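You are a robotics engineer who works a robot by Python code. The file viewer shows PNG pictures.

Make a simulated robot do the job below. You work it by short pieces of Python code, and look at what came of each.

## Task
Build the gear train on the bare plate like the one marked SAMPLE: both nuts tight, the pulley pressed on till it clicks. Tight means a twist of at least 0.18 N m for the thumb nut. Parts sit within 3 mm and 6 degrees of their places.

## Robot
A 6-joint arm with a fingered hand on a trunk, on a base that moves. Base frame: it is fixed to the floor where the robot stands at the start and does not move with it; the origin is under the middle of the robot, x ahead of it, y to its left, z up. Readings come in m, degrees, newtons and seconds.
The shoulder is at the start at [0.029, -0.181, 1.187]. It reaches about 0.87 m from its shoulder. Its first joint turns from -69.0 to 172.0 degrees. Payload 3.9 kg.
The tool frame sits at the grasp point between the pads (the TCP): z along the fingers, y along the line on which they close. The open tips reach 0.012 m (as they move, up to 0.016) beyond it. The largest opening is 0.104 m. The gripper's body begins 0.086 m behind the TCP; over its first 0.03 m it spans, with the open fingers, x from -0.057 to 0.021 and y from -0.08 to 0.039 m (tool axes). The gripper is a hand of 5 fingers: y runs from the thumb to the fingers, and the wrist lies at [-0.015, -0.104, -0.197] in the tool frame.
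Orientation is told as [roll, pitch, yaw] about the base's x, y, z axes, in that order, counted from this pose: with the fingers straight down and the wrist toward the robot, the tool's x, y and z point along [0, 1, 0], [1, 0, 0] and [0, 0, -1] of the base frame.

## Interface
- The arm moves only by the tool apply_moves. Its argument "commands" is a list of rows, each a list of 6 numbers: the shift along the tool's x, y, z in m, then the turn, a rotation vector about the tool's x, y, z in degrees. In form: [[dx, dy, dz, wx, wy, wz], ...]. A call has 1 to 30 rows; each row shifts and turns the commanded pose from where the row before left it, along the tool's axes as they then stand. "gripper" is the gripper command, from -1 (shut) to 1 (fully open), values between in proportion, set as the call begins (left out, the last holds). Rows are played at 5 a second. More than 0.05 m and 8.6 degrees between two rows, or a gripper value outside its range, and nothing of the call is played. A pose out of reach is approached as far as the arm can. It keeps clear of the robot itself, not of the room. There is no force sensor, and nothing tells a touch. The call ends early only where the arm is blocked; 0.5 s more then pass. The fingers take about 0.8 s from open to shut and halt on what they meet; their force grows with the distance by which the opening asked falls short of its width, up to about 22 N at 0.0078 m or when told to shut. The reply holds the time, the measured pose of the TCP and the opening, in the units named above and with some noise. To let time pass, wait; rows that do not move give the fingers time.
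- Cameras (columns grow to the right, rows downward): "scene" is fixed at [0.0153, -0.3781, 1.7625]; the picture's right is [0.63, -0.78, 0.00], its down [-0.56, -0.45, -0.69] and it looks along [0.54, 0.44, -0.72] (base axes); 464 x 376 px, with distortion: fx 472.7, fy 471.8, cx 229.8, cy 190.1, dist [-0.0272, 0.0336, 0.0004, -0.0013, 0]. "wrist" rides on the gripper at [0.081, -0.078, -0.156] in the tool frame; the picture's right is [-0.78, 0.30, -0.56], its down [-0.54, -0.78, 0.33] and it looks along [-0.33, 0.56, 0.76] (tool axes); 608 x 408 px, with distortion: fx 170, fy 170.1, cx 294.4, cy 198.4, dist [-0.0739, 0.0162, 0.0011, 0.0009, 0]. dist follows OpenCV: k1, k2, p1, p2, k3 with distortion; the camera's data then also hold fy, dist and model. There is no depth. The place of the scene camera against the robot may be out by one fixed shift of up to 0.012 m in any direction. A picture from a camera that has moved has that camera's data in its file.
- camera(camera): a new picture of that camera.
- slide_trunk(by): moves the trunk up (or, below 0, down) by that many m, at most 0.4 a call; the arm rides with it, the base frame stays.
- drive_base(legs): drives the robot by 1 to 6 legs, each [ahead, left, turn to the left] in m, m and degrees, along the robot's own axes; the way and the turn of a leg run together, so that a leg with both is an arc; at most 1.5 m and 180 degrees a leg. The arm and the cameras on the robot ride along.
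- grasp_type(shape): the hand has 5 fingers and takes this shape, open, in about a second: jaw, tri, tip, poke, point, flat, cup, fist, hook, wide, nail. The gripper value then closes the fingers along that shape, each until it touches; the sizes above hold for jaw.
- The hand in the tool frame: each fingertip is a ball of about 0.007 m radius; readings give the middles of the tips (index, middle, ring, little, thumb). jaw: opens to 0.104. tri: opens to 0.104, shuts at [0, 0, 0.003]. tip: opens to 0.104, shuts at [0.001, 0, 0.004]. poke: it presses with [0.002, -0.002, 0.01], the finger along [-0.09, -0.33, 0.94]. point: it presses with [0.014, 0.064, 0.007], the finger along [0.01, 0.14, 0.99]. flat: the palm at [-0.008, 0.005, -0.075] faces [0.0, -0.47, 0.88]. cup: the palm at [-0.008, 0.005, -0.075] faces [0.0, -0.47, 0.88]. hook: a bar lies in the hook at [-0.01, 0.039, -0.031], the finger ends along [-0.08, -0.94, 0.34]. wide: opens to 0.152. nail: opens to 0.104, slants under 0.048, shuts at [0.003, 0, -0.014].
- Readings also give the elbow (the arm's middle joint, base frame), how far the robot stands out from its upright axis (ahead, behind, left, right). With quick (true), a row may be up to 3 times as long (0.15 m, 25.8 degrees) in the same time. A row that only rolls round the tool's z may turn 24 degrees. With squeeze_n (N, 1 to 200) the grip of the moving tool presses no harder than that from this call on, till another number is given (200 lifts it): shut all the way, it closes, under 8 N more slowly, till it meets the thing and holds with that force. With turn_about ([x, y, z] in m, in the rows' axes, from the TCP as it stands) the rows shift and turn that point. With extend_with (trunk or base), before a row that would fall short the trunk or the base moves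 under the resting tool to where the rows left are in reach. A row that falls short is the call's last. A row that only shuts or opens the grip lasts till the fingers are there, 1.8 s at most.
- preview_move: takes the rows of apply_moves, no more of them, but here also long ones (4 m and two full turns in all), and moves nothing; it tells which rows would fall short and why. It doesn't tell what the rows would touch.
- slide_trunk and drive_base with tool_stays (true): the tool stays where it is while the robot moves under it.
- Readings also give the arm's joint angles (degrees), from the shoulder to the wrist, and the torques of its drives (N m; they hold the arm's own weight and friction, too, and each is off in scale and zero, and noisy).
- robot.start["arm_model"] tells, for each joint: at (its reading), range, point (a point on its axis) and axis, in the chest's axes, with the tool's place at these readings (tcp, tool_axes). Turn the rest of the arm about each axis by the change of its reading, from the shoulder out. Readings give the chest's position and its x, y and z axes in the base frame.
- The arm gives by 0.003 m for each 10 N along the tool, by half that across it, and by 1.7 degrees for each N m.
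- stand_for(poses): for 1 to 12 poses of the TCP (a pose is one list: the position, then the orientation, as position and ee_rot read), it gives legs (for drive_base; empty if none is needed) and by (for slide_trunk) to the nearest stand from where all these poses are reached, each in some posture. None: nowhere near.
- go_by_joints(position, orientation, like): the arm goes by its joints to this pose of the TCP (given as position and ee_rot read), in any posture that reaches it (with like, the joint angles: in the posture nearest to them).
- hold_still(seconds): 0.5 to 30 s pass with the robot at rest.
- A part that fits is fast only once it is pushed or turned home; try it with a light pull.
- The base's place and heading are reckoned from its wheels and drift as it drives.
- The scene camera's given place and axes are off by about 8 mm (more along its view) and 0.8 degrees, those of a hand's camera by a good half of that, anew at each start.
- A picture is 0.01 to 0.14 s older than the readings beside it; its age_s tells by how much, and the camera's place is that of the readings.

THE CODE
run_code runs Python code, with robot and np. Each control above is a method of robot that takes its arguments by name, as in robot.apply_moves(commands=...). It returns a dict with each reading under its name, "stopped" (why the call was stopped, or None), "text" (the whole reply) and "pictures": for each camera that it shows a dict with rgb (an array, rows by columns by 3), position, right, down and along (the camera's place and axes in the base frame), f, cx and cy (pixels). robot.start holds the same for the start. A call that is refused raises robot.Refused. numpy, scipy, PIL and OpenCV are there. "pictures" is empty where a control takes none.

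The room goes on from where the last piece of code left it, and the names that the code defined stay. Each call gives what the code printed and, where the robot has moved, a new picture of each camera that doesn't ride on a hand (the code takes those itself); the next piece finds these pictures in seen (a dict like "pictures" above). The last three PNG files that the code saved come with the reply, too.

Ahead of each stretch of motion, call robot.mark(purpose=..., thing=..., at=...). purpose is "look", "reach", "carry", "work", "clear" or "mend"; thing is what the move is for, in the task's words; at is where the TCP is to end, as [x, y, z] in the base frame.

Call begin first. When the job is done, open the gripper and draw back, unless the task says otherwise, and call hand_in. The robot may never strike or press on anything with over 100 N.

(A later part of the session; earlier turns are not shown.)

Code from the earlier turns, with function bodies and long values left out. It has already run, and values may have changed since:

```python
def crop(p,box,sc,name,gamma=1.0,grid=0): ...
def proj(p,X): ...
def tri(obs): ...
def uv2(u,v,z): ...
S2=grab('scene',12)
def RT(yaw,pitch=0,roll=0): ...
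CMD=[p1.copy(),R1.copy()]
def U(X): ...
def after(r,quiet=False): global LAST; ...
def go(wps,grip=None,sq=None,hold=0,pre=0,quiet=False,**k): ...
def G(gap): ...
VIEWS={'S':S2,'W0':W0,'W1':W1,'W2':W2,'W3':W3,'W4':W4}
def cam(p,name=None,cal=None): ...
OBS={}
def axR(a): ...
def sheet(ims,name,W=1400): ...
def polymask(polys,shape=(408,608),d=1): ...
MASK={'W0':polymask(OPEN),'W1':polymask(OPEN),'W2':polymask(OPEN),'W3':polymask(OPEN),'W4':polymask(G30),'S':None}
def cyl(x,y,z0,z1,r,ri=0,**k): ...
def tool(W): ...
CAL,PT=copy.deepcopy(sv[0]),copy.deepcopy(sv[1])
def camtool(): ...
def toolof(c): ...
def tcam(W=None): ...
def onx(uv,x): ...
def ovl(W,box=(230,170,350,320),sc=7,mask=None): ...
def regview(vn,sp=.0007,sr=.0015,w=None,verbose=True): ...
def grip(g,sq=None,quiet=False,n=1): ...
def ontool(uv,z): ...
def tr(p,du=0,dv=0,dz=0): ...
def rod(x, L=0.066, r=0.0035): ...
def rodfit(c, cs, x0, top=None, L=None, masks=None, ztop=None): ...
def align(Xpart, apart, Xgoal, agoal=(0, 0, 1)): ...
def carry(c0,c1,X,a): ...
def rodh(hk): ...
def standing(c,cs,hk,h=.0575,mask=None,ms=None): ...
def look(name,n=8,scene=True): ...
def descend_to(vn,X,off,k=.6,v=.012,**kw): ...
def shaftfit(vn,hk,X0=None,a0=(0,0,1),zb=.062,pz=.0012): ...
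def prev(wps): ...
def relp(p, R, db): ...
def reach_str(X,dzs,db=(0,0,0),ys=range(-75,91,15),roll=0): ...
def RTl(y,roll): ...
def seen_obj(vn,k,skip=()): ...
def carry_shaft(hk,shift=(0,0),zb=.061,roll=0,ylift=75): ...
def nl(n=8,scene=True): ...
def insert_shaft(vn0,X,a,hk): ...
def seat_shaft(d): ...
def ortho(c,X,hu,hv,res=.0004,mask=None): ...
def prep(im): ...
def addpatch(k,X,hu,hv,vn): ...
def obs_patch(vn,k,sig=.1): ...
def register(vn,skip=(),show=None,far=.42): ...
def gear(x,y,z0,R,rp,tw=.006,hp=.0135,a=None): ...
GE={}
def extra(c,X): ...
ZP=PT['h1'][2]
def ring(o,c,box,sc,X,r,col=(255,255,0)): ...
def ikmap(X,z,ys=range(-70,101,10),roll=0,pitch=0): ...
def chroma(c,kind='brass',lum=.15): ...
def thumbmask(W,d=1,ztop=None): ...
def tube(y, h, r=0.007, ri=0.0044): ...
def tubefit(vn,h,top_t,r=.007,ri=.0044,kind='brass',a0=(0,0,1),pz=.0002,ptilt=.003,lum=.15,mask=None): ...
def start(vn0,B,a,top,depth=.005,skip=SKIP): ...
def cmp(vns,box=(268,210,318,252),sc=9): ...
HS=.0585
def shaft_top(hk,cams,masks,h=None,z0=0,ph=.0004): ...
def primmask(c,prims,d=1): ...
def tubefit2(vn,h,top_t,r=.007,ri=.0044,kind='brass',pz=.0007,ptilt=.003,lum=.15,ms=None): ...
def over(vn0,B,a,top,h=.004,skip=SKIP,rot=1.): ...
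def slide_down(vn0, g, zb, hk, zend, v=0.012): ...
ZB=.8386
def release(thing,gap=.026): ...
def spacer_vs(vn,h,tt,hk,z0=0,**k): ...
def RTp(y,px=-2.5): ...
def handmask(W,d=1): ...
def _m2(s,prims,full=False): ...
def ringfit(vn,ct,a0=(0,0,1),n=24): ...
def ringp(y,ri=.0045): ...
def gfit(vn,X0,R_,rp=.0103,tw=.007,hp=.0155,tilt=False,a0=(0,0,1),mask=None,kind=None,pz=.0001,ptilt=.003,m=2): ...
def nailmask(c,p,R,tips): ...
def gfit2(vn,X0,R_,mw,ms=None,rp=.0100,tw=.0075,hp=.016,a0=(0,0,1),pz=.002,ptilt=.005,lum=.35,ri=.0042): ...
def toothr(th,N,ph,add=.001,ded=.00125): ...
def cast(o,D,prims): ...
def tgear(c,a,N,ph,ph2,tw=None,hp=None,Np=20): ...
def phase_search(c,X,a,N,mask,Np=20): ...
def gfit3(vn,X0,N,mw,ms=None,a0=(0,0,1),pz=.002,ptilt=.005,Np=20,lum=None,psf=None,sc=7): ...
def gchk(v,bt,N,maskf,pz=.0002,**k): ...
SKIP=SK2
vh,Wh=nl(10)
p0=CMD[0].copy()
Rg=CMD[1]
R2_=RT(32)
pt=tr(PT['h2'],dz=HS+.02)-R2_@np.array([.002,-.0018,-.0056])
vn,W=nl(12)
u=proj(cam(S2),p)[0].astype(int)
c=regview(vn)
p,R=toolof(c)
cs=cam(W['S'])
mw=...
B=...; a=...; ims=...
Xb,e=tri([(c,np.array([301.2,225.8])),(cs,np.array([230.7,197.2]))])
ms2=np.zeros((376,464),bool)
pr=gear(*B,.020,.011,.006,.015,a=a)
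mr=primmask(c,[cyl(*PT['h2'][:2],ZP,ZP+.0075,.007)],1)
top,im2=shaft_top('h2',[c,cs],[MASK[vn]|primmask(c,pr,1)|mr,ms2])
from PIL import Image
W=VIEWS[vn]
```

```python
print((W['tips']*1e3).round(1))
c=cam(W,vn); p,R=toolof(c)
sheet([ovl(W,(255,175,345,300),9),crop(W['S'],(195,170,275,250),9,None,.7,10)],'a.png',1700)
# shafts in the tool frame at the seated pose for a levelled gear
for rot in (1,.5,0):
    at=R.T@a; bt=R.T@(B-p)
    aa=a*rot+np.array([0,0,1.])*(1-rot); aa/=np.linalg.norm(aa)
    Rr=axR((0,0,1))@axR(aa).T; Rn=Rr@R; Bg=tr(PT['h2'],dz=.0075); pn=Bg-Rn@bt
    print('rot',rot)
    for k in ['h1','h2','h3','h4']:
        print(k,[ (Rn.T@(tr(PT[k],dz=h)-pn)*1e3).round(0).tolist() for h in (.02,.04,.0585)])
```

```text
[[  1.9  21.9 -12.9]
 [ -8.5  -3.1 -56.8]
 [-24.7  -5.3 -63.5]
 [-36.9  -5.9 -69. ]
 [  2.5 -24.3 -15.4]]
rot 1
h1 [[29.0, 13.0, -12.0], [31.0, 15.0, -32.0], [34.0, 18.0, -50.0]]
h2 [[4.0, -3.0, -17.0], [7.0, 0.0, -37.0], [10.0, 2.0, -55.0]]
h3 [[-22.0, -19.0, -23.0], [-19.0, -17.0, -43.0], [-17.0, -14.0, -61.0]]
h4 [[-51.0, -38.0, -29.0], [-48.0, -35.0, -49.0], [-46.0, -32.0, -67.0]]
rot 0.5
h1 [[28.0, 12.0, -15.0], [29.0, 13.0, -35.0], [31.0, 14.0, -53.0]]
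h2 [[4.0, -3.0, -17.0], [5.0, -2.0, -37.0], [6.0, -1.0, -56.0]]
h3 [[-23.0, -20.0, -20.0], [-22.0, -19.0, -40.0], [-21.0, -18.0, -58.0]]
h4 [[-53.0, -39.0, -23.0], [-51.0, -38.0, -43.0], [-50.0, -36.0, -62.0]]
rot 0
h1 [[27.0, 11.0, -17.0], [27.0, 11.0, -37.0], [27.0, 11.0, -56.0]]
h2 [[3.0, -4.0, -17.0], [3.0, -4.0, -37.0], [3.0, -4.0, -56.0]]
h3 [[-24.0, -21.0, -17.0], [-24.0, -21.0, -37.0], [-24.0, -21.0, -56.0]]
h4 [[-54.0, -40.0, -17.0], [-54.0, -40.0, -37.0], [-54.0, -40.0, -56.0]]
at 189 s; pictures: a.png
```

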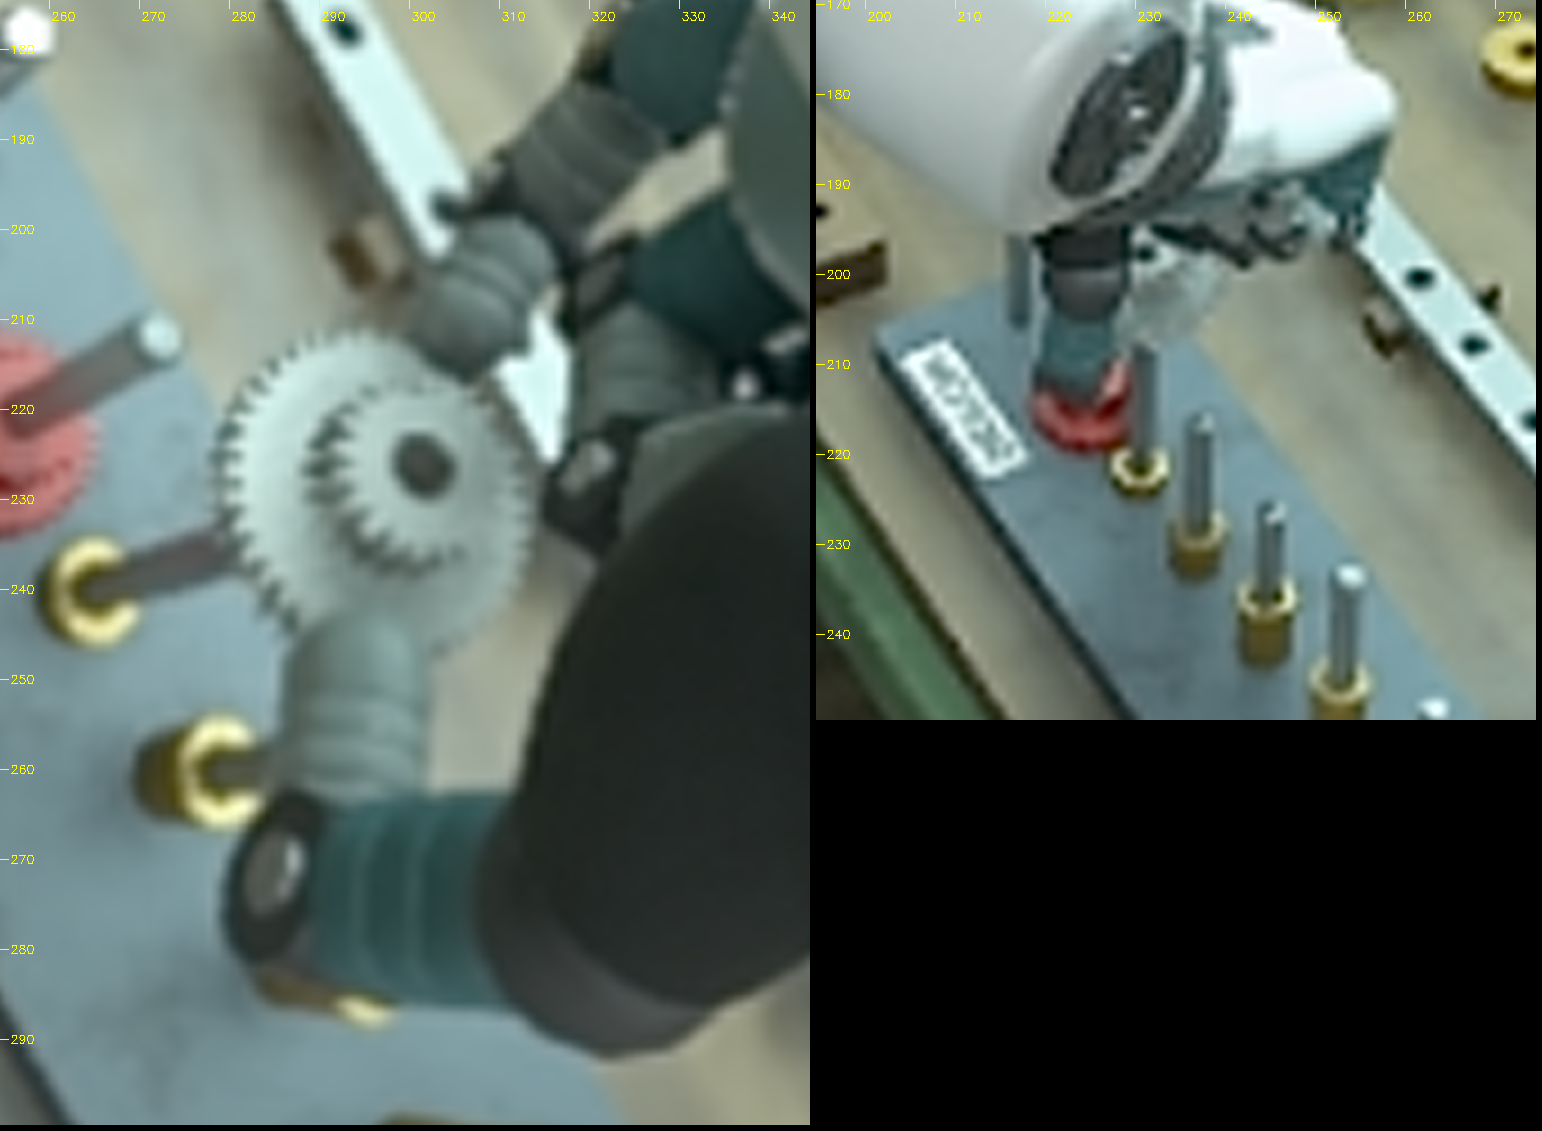

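```python
robot.mark(purpose='carry',thing='white gear',at=tr(PT['h2'],dz=.003).tolist())
bt=R.T@(B-p)
vn,B,a=over(vn,B,a,top,h=.004,rot=.85)
W=VIEWS[vn]; c=cam(W,vn); p,R=toolof(c)
B2,a2,ims=gchk(vn,bt,38,nailmask,pz=.0005,a0=a)
print('fit vs top',(U(B2-top)*1e3).round(2))
sheet([ovl(W,(255,175,345,300),7),crop(W['S'],(195,170,275,250),7,None,.7,10)]+ims,'a.png',1400)
```

```text
t 190.7 uvz [0.5427 0.322  0.9091] rpy [6.5, -6.6, 9.4] err mm [ 0.9 -0.9 -0.8] deg [ 0.02 -0.07 -0.03] gap 0.0303 q [-9.7, 46.0, 0.0, 110.4, 63.1, -53.7, -16.8] 
W76 tips [[1.9, 21.9, -12.9], [-8.5, -3.1, -56.8], [2.5, -24.3, -15.4]]
W76 n 5 rms 0.1 [] true tool [0.5425 0.3228 0.91  ] vs cam [-1.  -0.5  0.2] vs reading [-0.2  0.8  0.9] vs cmd [ 0.7 -0.1  0.1]
pred vs top [ 1.34 -0.1   3.89] [0.0002 0.0228 0.9997]
gear base in tool [ 3.2 -3.8 -4.8] axis [-0.0299 -0.0268  0.9992] in tool [ 0.106  0.08  -0.991] sd [0.19 0.15 0.2  0.24 0.26] [7.8]
fit vs top [1.48 0.41 3.97]
at 191 s; pictures: scene, a.png
```

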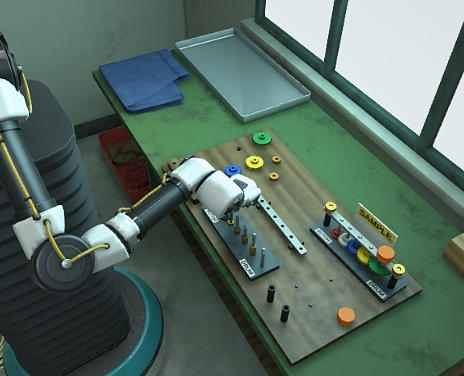

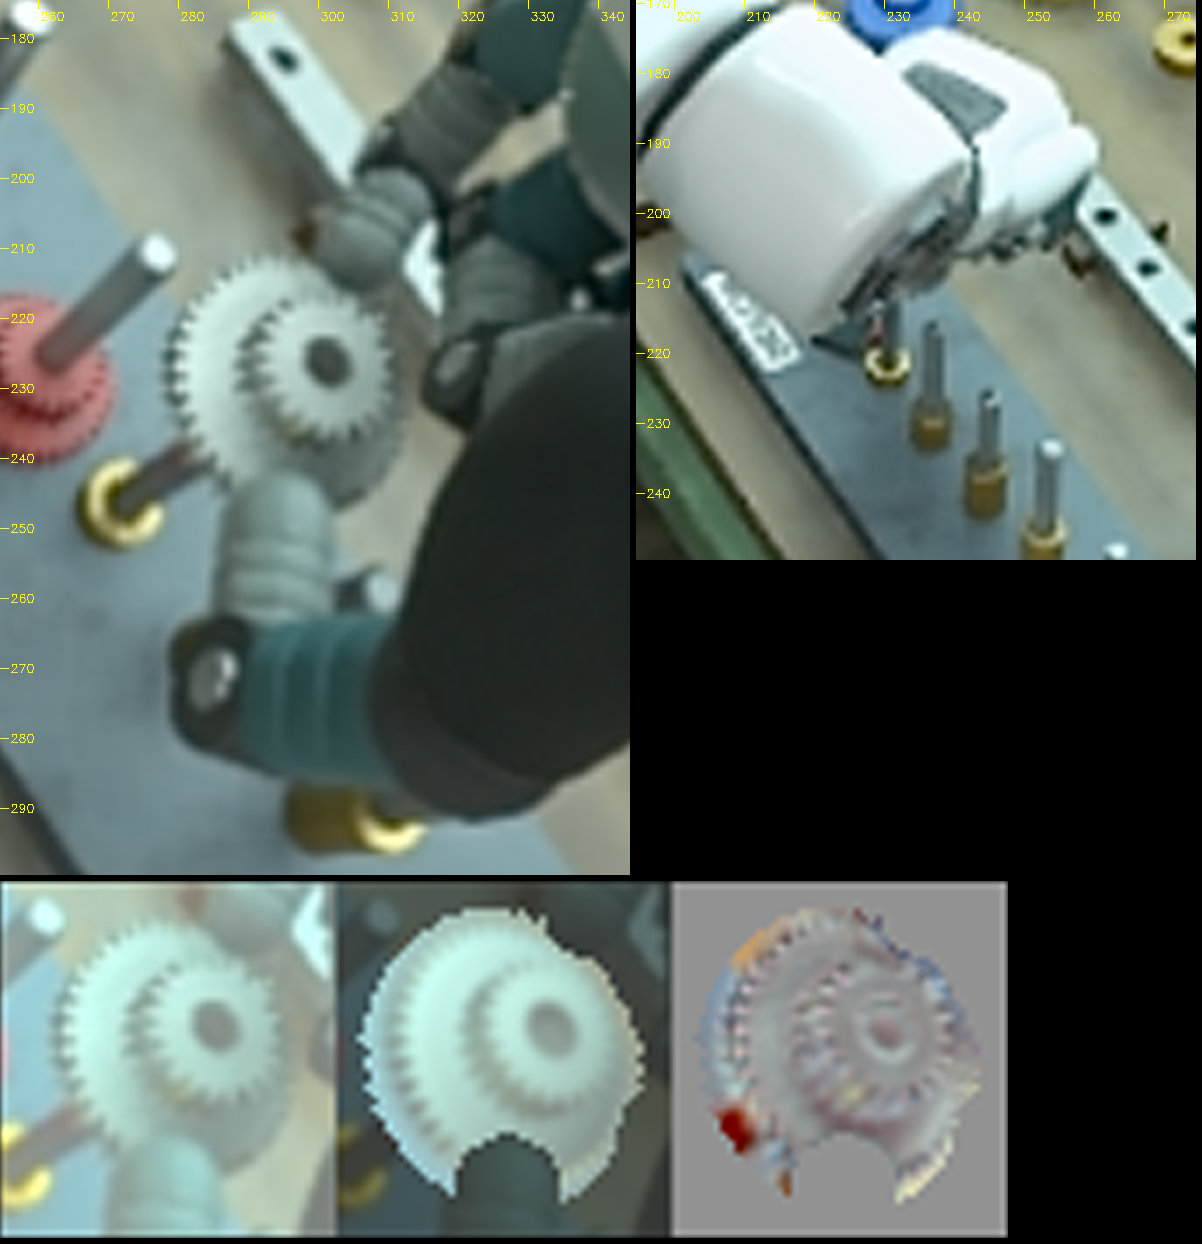

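```python
Bm=(B+B2)/2; am=(a+a2)/2; am/=np.linalg.norm(am); bt=R.T@(Bm-p)
vn,B,a=start(vn,Bm,am,top,depth=.005)
W=VIEWS[vn]; c=cam(W,vn); p,R=toolof(c)
B2,a2,ims=gchk(vn,bt,38,nailmask,pz=.001,a0=a)
print('fit vs top',(U(B2-top)*1e3).round(2),W['tq'])
sheet([ovl(W,(255,175,345,300),7)]+ims,'a.png',1700)
```

```text
t 192.1 uvz [0.5402 0.3221 0.9013] rpy [6.5, -6.6, 9.4] err mm [-0.1 -0.6  0.3] deg [ 0.02 -0.07 -0.03] gap 0.03 q [-10.1, 45.2, 0.0, 109.5, 62.9, -53.3, -18.1] 
W77 tips [[1.9, 21.9, -12.9], [-8.1, -1.6, -56.8], [3.8, -26.0, -15.4]]
W77 n 5 rms 0.07 [] true tool [0.5404 0.322  0.9016] vs cam [-0.2  0.1  0.1] vs reading [ 0.2 -0.1  0.3] vs cmd [ 0.1 -0.7  0.6]
pred vs top [-0.59 -0.64 -4.48] [-0.0131 -0.0013  0.9999]
gear base in tool [ 4.2 -2.6 -3.3] axis [ 0.0102 -0.1129  0.9936] in tool [ 0.012  0.066 -0.998] sd [0.22 0.14 0.24 0.27 0.24] [7.5]
fit vs top [-0.01  1.33 -5.74] [4.74, 10.08, 1.63, 5.01, -0.57, 0.99, -0.02]
at 192 s; pictures: scene, a.png
```

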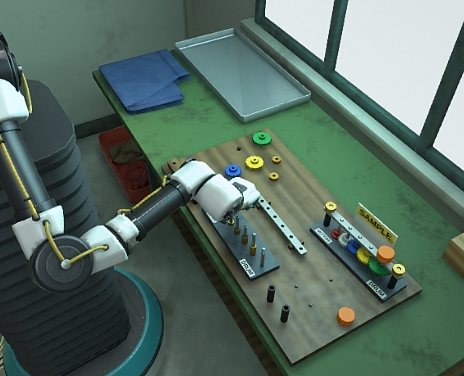

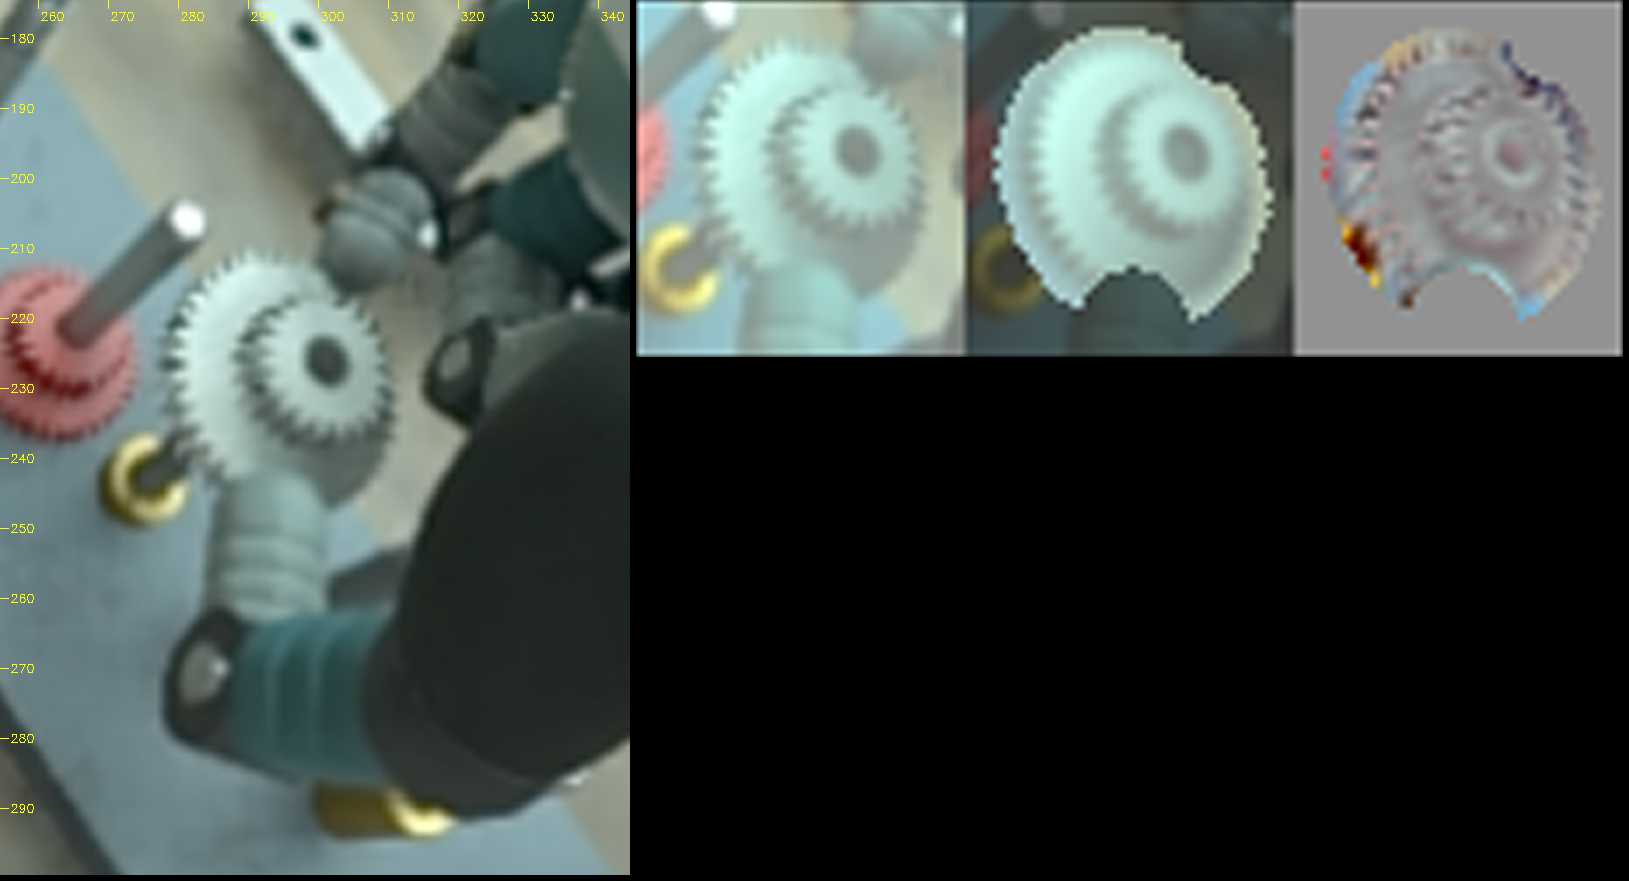

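```python
bx=(270,200,322,256)
A_=VIEWS['W76']['rgb'];B_=VIEWS['W77']['rgb']
sheet([crop(A_,bx,10,None,1.,10),crop(B_,bx,10,None,1.,10),crop(128+2*(B_-A_),bx,10,None,1.,10)],'a.png',1700)
```

```text
at 192 s; pictures: a.png
```

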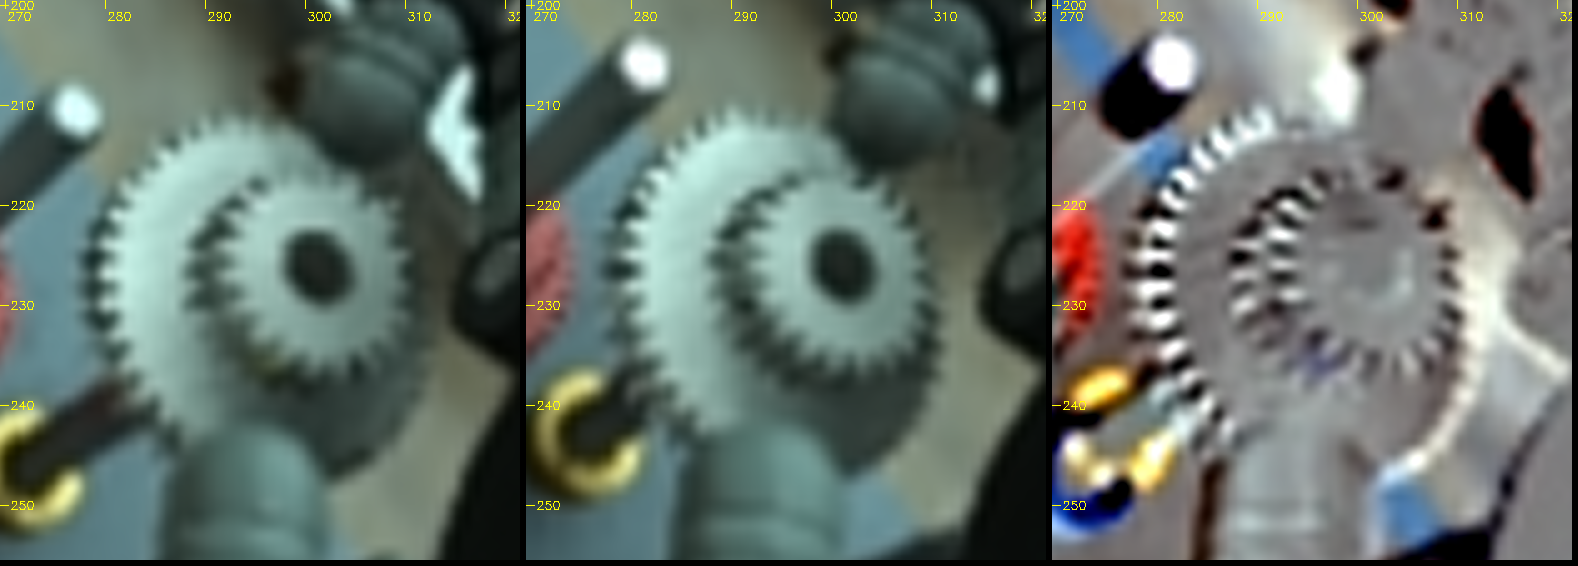

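```python
at=np.array([.055,.07,-.996]); at/=np.linalg.norm(at); bt=np.array([.004,-.003,-.004])
e=p-CMD[0]; Bc=CMD[0]+CMD[1]@bt+e*np.array([.5,.5,1]); ac=CMD[1]@at
p1,R1=align(Bc,ac,tr(PT['h2'],du=-.0003,dv=.0004,dz=.046))
go([(p1,R1,.004),(tr(p1,dz=-.027),R1,.010),(tr(p1,dz=-.0335),R1,.003)],w=2)
vn,W=nl(); c=register(vn,skip=SKIP); p,R=toolof(c); print('pred base',(U(p+R@bt-PT['h2'])*1e3).round(1),W['tq'])
sheet([ovl(W,(255,175,345,300),7),crop(W['S'],(195,170,275,250),7,None,.7,10),crop(W['rgb'],bx,10,None,1.,10),crop(128+2*(W['rgb']-B_),bx,10,None,1.,10)],'a.png',1400)
```

```text
t 193.9 uvz [0.5407 0.3217 0.8621] rpy [3.0, -4.1, 9.7] err mm [-0.2  0.   2. ] deg [-0.09 -0.16 -0.05] gap 0.0301 q [-7.7, 36.6, 0.0, 104.6, 54.3, -56.7, -23.6] 
W78 tips [[1.9, 21.9, -12.9], [-8.1, -1.6, -56.8], [1.7, -24.3, -15.4]]
W78 n 5 rms 0.06 [] true tool [0.541  0.3215 0.861 ] vs cam [-0.2 -0.8  0.6] vs reading [ 0.3 -0.2 -1.1] vs cmd [ 0.1 -0.1  0.9]
pred base [-0.2  0.6 12.8] [5.76, 7.23, 1.56, 5.48, -0.46, 1.14, -0.04]
at 194 s; pictures: scene, a.png
```

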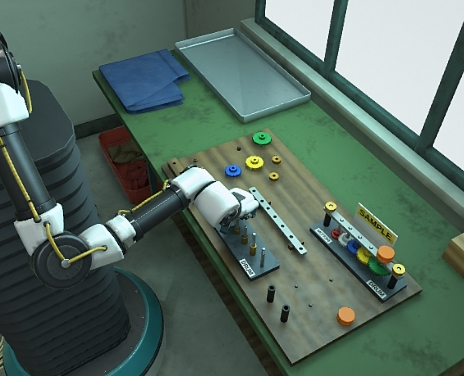

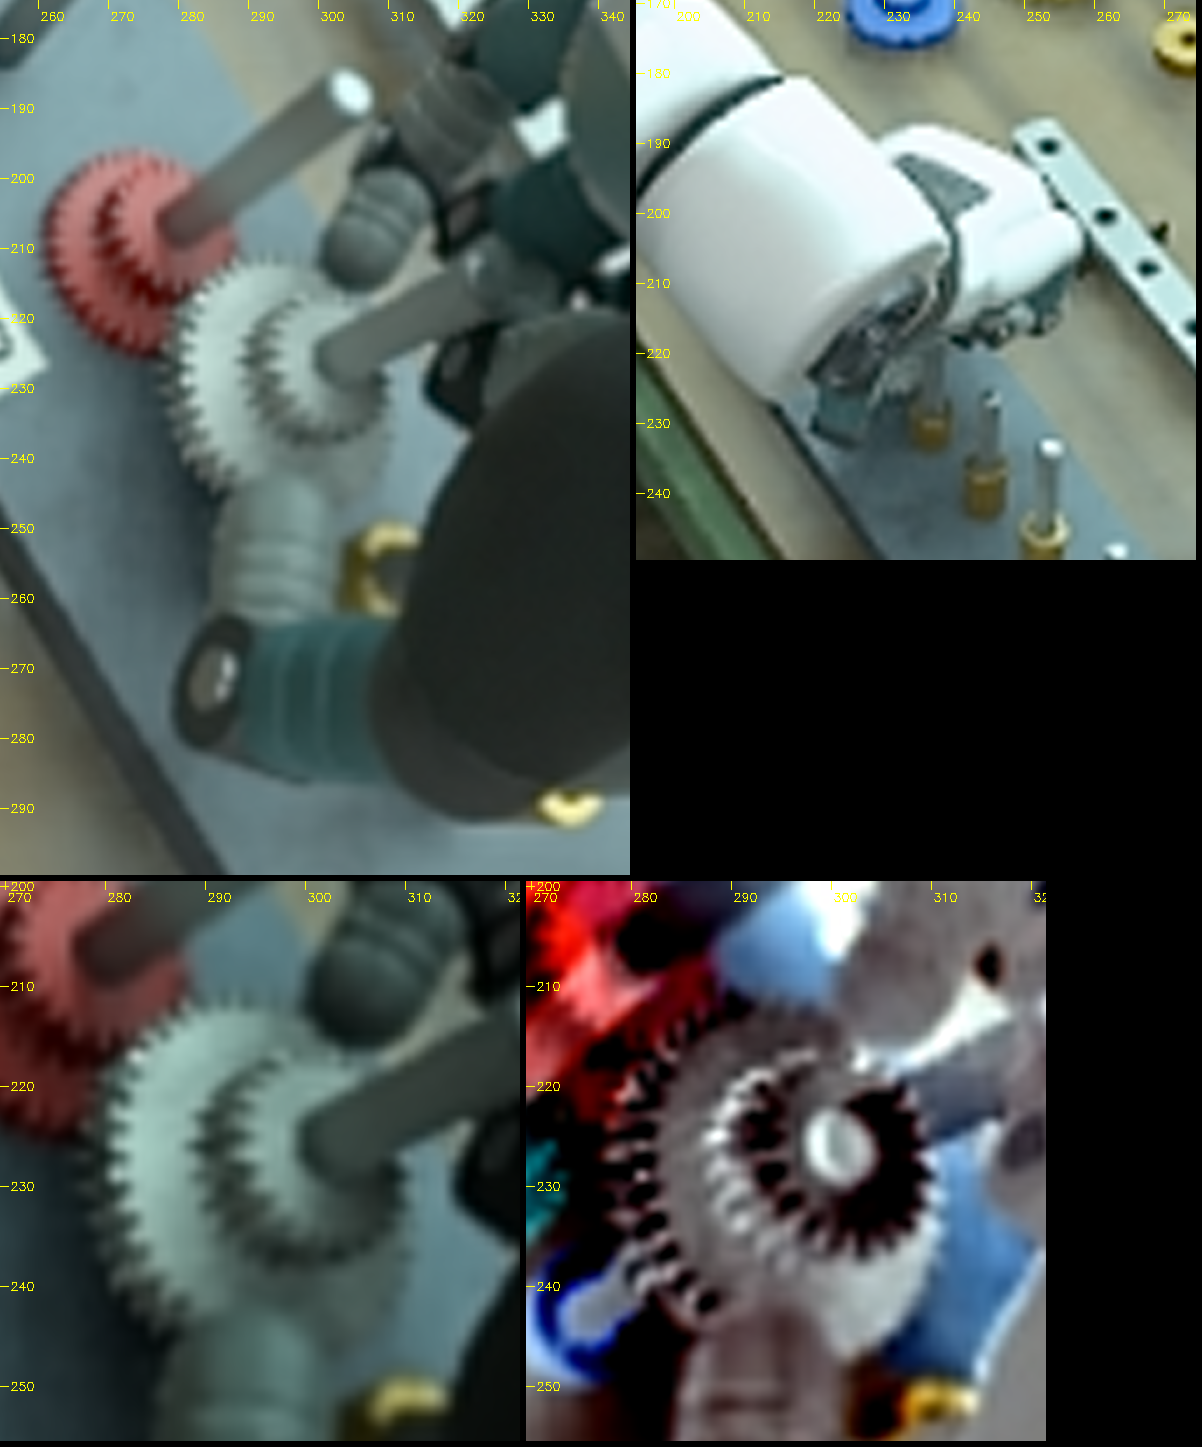

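```python
Wp=W
go([(tr(CMD[0],dz=-.0052),CMD[1],.0025)])
vn,W=nl(); c=register(vn,skip=SKIP); p,R=toolof(c); print('pred base',(U(p+R@bt-PT['h2'])*1e3).round(1),W['tq'])
B2,a2,ims=gchk(vn,bt,38,lambda c_,p_,R_,t_:nailmask(c_,p_,R_,t_)|primmask(c_,[dict(c=PT['h2'],z0=.022,z1=.06,r=.0042)],0),pz=.001); print('fit',(U(B2-PT['h2'])*1e3).round(1))
sheet([ovl(W,(255,175,345,300),7),crop(W['rgb'],bx,10,None,1.,10),crop(128+2*(W['rgb']-Wp['rgb']),bx,10,None,1.,10)]+ims,'a.png',1700)
```

```text
t 195.0 uvz [0.5408 0.3213 0.8565] rpy [2.9, -4.0, 9.9] err mm [-0.1 -0.4  1.6] deg [-0.23 -0.13  0.15] gap 0.0306 q [-7.5, 36.1, 0.0, 103.9, 54.2, -56.5, -24.4] 
W79 tips [[1.9, 21.9, -12.9], [-8.1, -1.6, -56.8], [1.7, -24.3, -15.4]]
W79 n 5 rms 0.07 [] true tool [0.5408 0.3215 0.8574] vs cam [ 0.2  0.3 -0.2] vs reading [-0.   0.2  0.9] vs cmd [-0.1 -0.2  2.5]
pred base [-0.5  0.6  9.1] [5.04, 6.85, 1.91, 4.58, -0.3, 1.29, -0.04]
gear base in tool [ 4.5 -3.3 -3.8] axis [ 0.081  -0.0739  0.994 ] in tool [-0.055  0.101 -0.993] sd [0.29 0.17 0.31 0.34 0.29] [7.8]
fit [-1.   0.8  8.9]
at 195 s; pictures: scene, a.png
```

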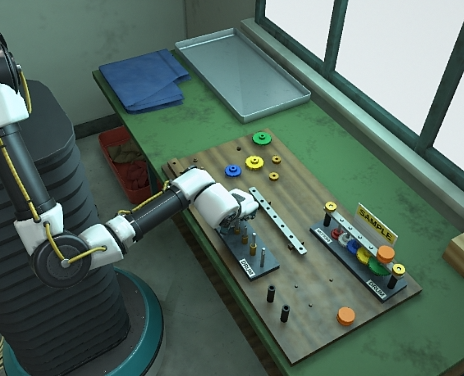

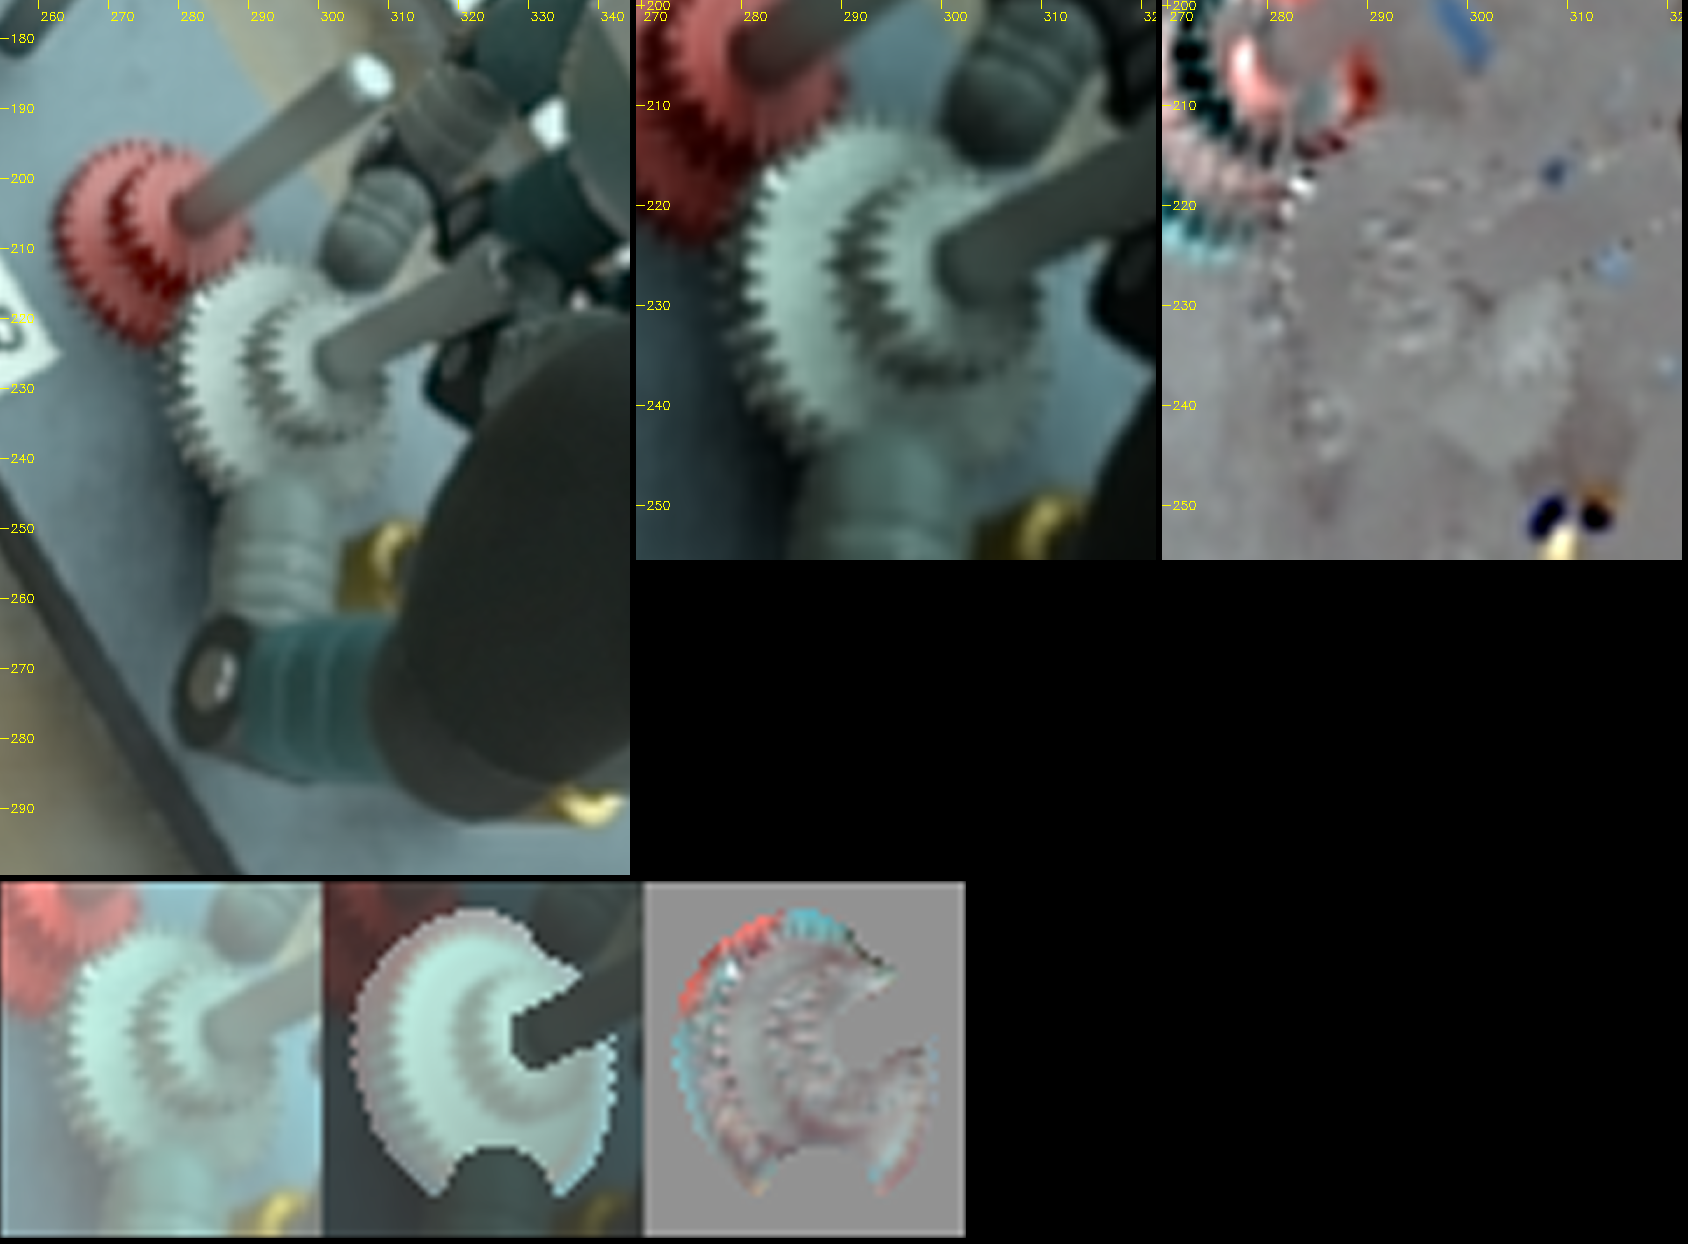

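```python
release('white gear',.046)
go([(tr(CMD[0],dz=.012),CMD[1],.008),(tr(CMD[0],dz=.075),CMD[1],.025)])
vn,W=nl(); c=register(vn,skip=SKIP)
sheet([ovl(W,(225,185,325,285),8),crop(W['S'],(195,180,275,260),9,None,.7,10)],'a.png',1700)
```

```text
t 198.0 uvz [0.5401 0.3213 0.93  ] rpy [3.0, -4.0, 9.8] err mm [-0.8 -0.3  0.1] deg [-0.14 -0.07  0.05] gap 0.0451 q [-9.5, 47.0, 0.0, 114.8, 57.3, -57.7, -11.8] 
W80 tips [[1.3, 29.9, -13.4], [-7.7, -4.4, -46.9], [0.6, -30.6, -15.0]]
W80 n 6 rms 0.17 [] true tool [0.5415 0.3215 0.9303] vs cam [ 0.7  0.7 -0.1] vs reading [1.3 0.2 0.3] vs cmd [ 0.6 -0.2  0.4]
at 198 s; pictures: scene, a.png
```

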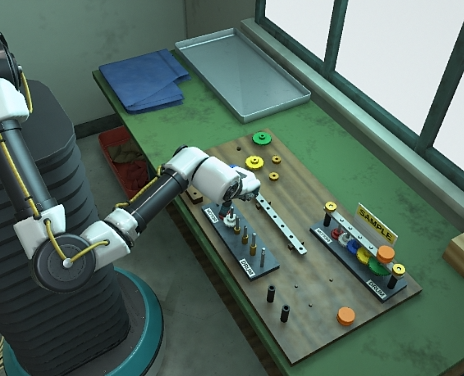

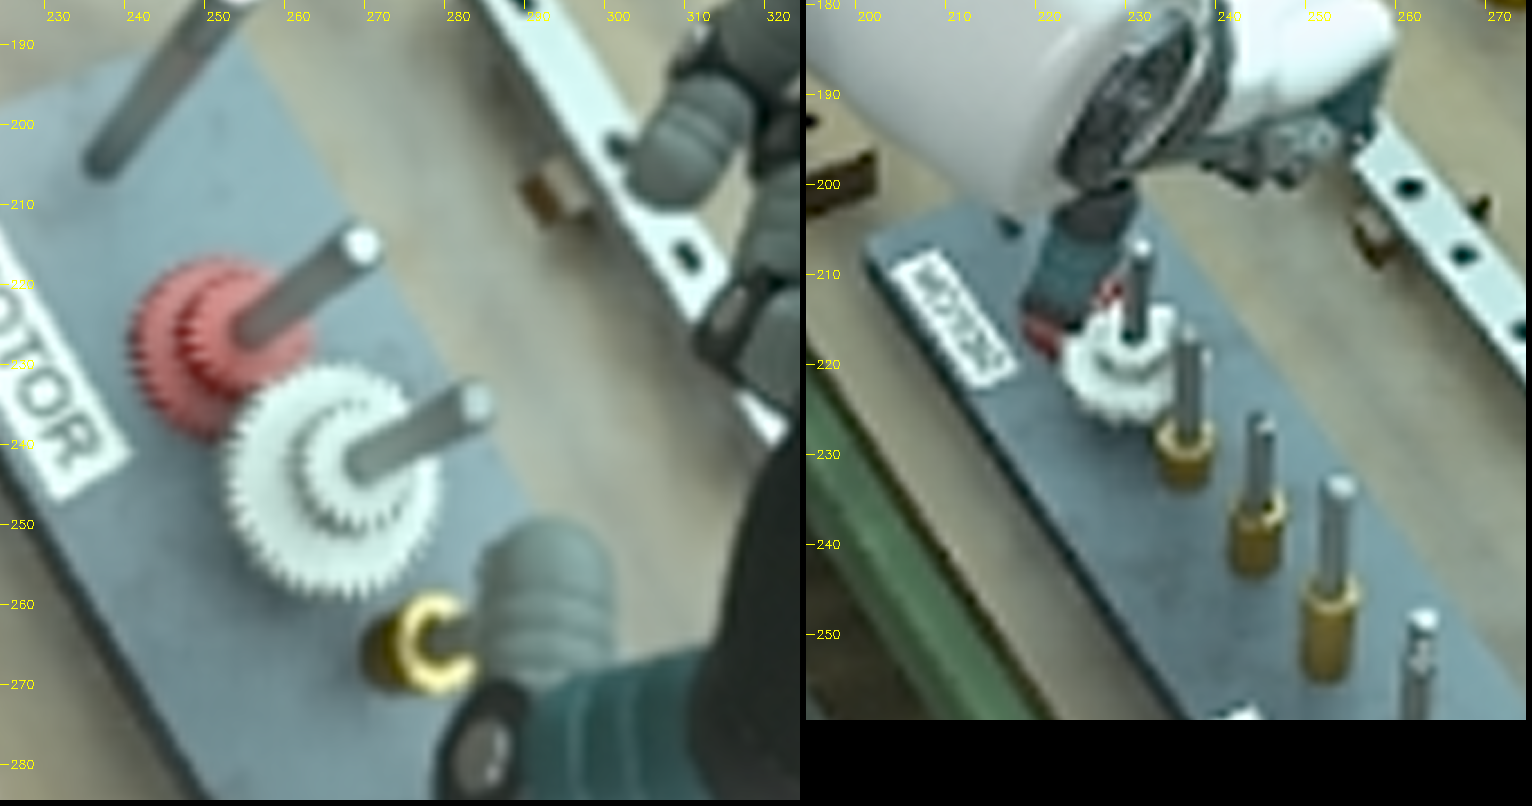

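```python
p,R=toolof(c); cs=cam(W['S'])
sh=lambda k,z0:dict(c=PT[k],z0=z0,z1=.06,r=.0042)
mw=primmask(c,[sh('h2',.024)],0)|nailmask(c,p,R,W['tips'])
ms=primmask(cs,[sh('h2',.024),sh('h3',.0),dict(c=PT['h3'],z0=0,z1=.015,r=.008)],0)|polymask([[(215,195),(231,195),(228,212),(224,217),(217,215)]],d=0)[:376,:464] if False else primmask(cs,[sh('h2',.024),sh('h3',.0),dict(c=PT['h3'],z0=0,z1=.015,r=.008)],0)
X,a_,ims=gfit3(vn,tr(PT['h2'],dz=.0075),38,mw,ms,pz=.003,ptilt=.001,lum=.6); print((U(X-PT['h2'])*1e3).round(1))
t2,i2=shaft_top('h2',[c,cs],[mw&False,ms&False],z0=.028,ph=.003)
# bore top by hand: centre of pinion top in wrist picture
for z in (.0075,.0135,.015): print(z,proj(c,tr(PT['h2'],dz=z+.015))[0].round(1),proj(cs,tr(PT['h2'],dz=z+.015))[0].round(1))
sheet(ims+i2,'a.png',1700)
```

```text
gear base in tool [-0.5 -7.8 69.5] axis [-0.0118 -0.0168  0.9998] in tool [ 0.046  0.053 -0.998] sd [0.17 0.13 0.23 0.29 0.27] [ 7.  11.2]
[1.  0.4 8.3]
h2 foot [-0.3  0. ] top [-3.4  1.2 60.9] sd [0.26 0.23 0.35 0.29 0.57] rms [11.2 35.7]
0.0075 [269.1 243.2] [230.7 217.3]
0.0135 [271.1 242.2] [230.7 215.8]
0.015 [271.6 241.9] [230.7 215.4]
at 198 s; pictures: a.png
```

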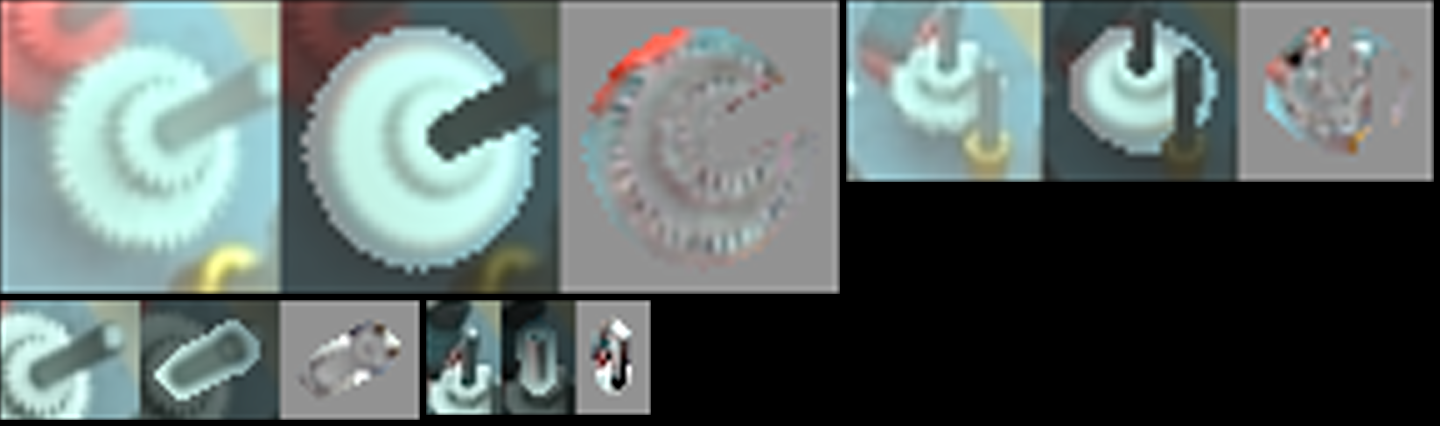

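```python
try: print('h2 top',(U(tri([c,cs],[(283.8,235.3),(231.6,207.2)])[0]-PT['h2'])*1e3).round(1))
except Exception as e: print(e)
print(GE)
JC=np.array([-.003,-.001,0])
Xb=np.r_[GE['blue'][:2],ZB+.0135]; Rg=RT(68); pg=Xb-Rg@JC
robot.mark(purpose='reach',thing='blue gear',at=pg.tolist())
after(robot.grasp_type(shape='jaw'))
go([(uv2(.575,.36,.946),RT(42),.03),(tr(pg,du=-.008,dv=-.015,dz=.065),Rg,.04),(tr(pg,dz=.028),Rg,.02)],grip=G(.060))
vn,W=nl(); c=register(vn,skip=SKIP); p,R=toolof(c)
sheet([ovl(W,(215,155,365,315),6),crop(W['S'],(195,125,295,215),8,None,.7,10)],'a.png',1800)
```

```text
tri() takes 1 positional argument but 2 were given
{'white': array([ 0.5598, -0.1128,  0.0016,  0.0083,  0.0148,  0.0191,  0.0107]), 'blue': array([ 0.7738,  0.2112, -0.002 ,  0.01  ,  0.0191,  0.022 ,  0.0104]), 'yel': array([ 0.8379,  0.1846, -0.001 ,  0.0105,  0.0193,  0.0253,  0.0104]), 'green': array([0.9358, 0.2293, 0.006 , 0.0112, 0.0196, 0.0275, 0.0094]), 'red': array([ 0.8359,  0.2826, -0.0001,  0.0055,  0.0142,  0.0165,  0.0103])}
t 198.9 uvz [0.5403 0.3214 0.9296] rpy [3.1, -4.2, 9.7] err mm [-0.6 -0.3 -0.3] deg [ 0.05 -0.19 -0.04] gap 0.0951 q [-9.5, 46.9, 0.0, 114.7, 57.4, -57.7, -12.0] 
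t 202.0 uvz [0.6343 0.488  0.8823] rpy [0.2, 0.0, 45.6] err mm [ 0.  -1.9  2.2] deg [ 0.08  0.19 -0.2 ] gap 0.0591 q [24.3, 5.4, 0.0, 82.8, 38.2, -89.6, -59.9] 
W81 tips [[6.1, 36.4, 3.9], [-10.8, 37.1, 3.4], [-0.5, -38.8, 3.6]]
W81 n 3 rms 0.05 [] true tool [0.6338 0.4893 0.8815] vs cam [-1.   0.5 -0.1] vs reading [-0.5  1.3 -0.8] vs cmd [-0.5 -0.7  1.4]
at 202 s; pictures: scene, a.png
```

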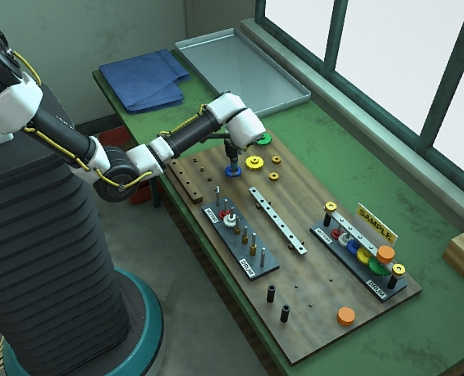

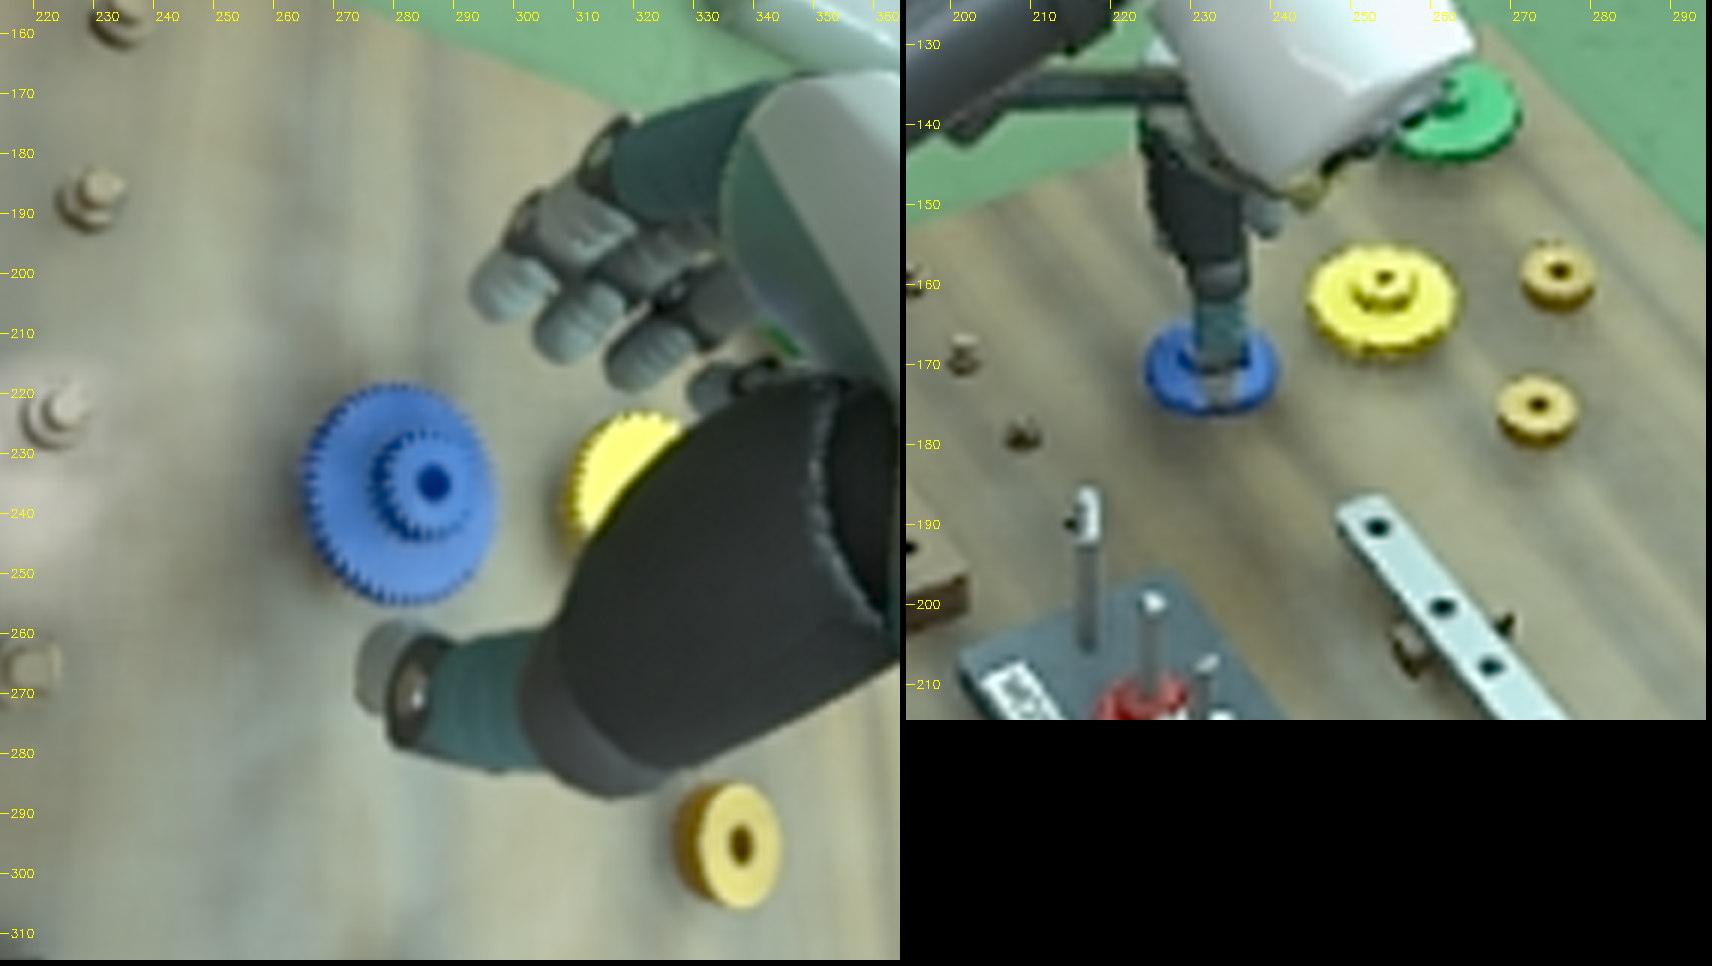

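```python
c0=cam(VIEWS['W80'],'W80'); cs0=cam(VIEWS['W80']['S'])
print('h2 top',(U(tri([(c0,np.array((283.8,235.3))),(cs0,np.array((231.6,207.2)))])[0]-PT['h2'])*1e3).round(1))
cs=cam(W['S'])
ms=np.zeros(W['S']['rgb'].shape[:2],bool); ms[150:178,229:239]=True
X,a_,ims=gfit3(vn,np.r_[GE['blue'][:2],ZB+.005],44,thumbmask(W),ms,pz=.002,ptilt=.001,lum=.6); print(U(X),(X[2]-ZB)*1e3)
sheet(ims+[ovl(W,(270,150,400,330),6),crop(W['rgb'],(315,278,355,313),14,None,.8,10)],'a.png',1500)
```

```text
h2 top [ 2.3  0.2 58.8]
gear base in tool [-3.8  0.6 38. ] axis [0.0077 0.0118 0.9999] in tool [ 0.003  0.014 -1.   ] sd [0.14 0.07 0.18 0.15 0.15] [5.8 5. ]
[0.6374 0.4885 0.8434] 4.826769448535884
at 202 s; pictures: a.png
```

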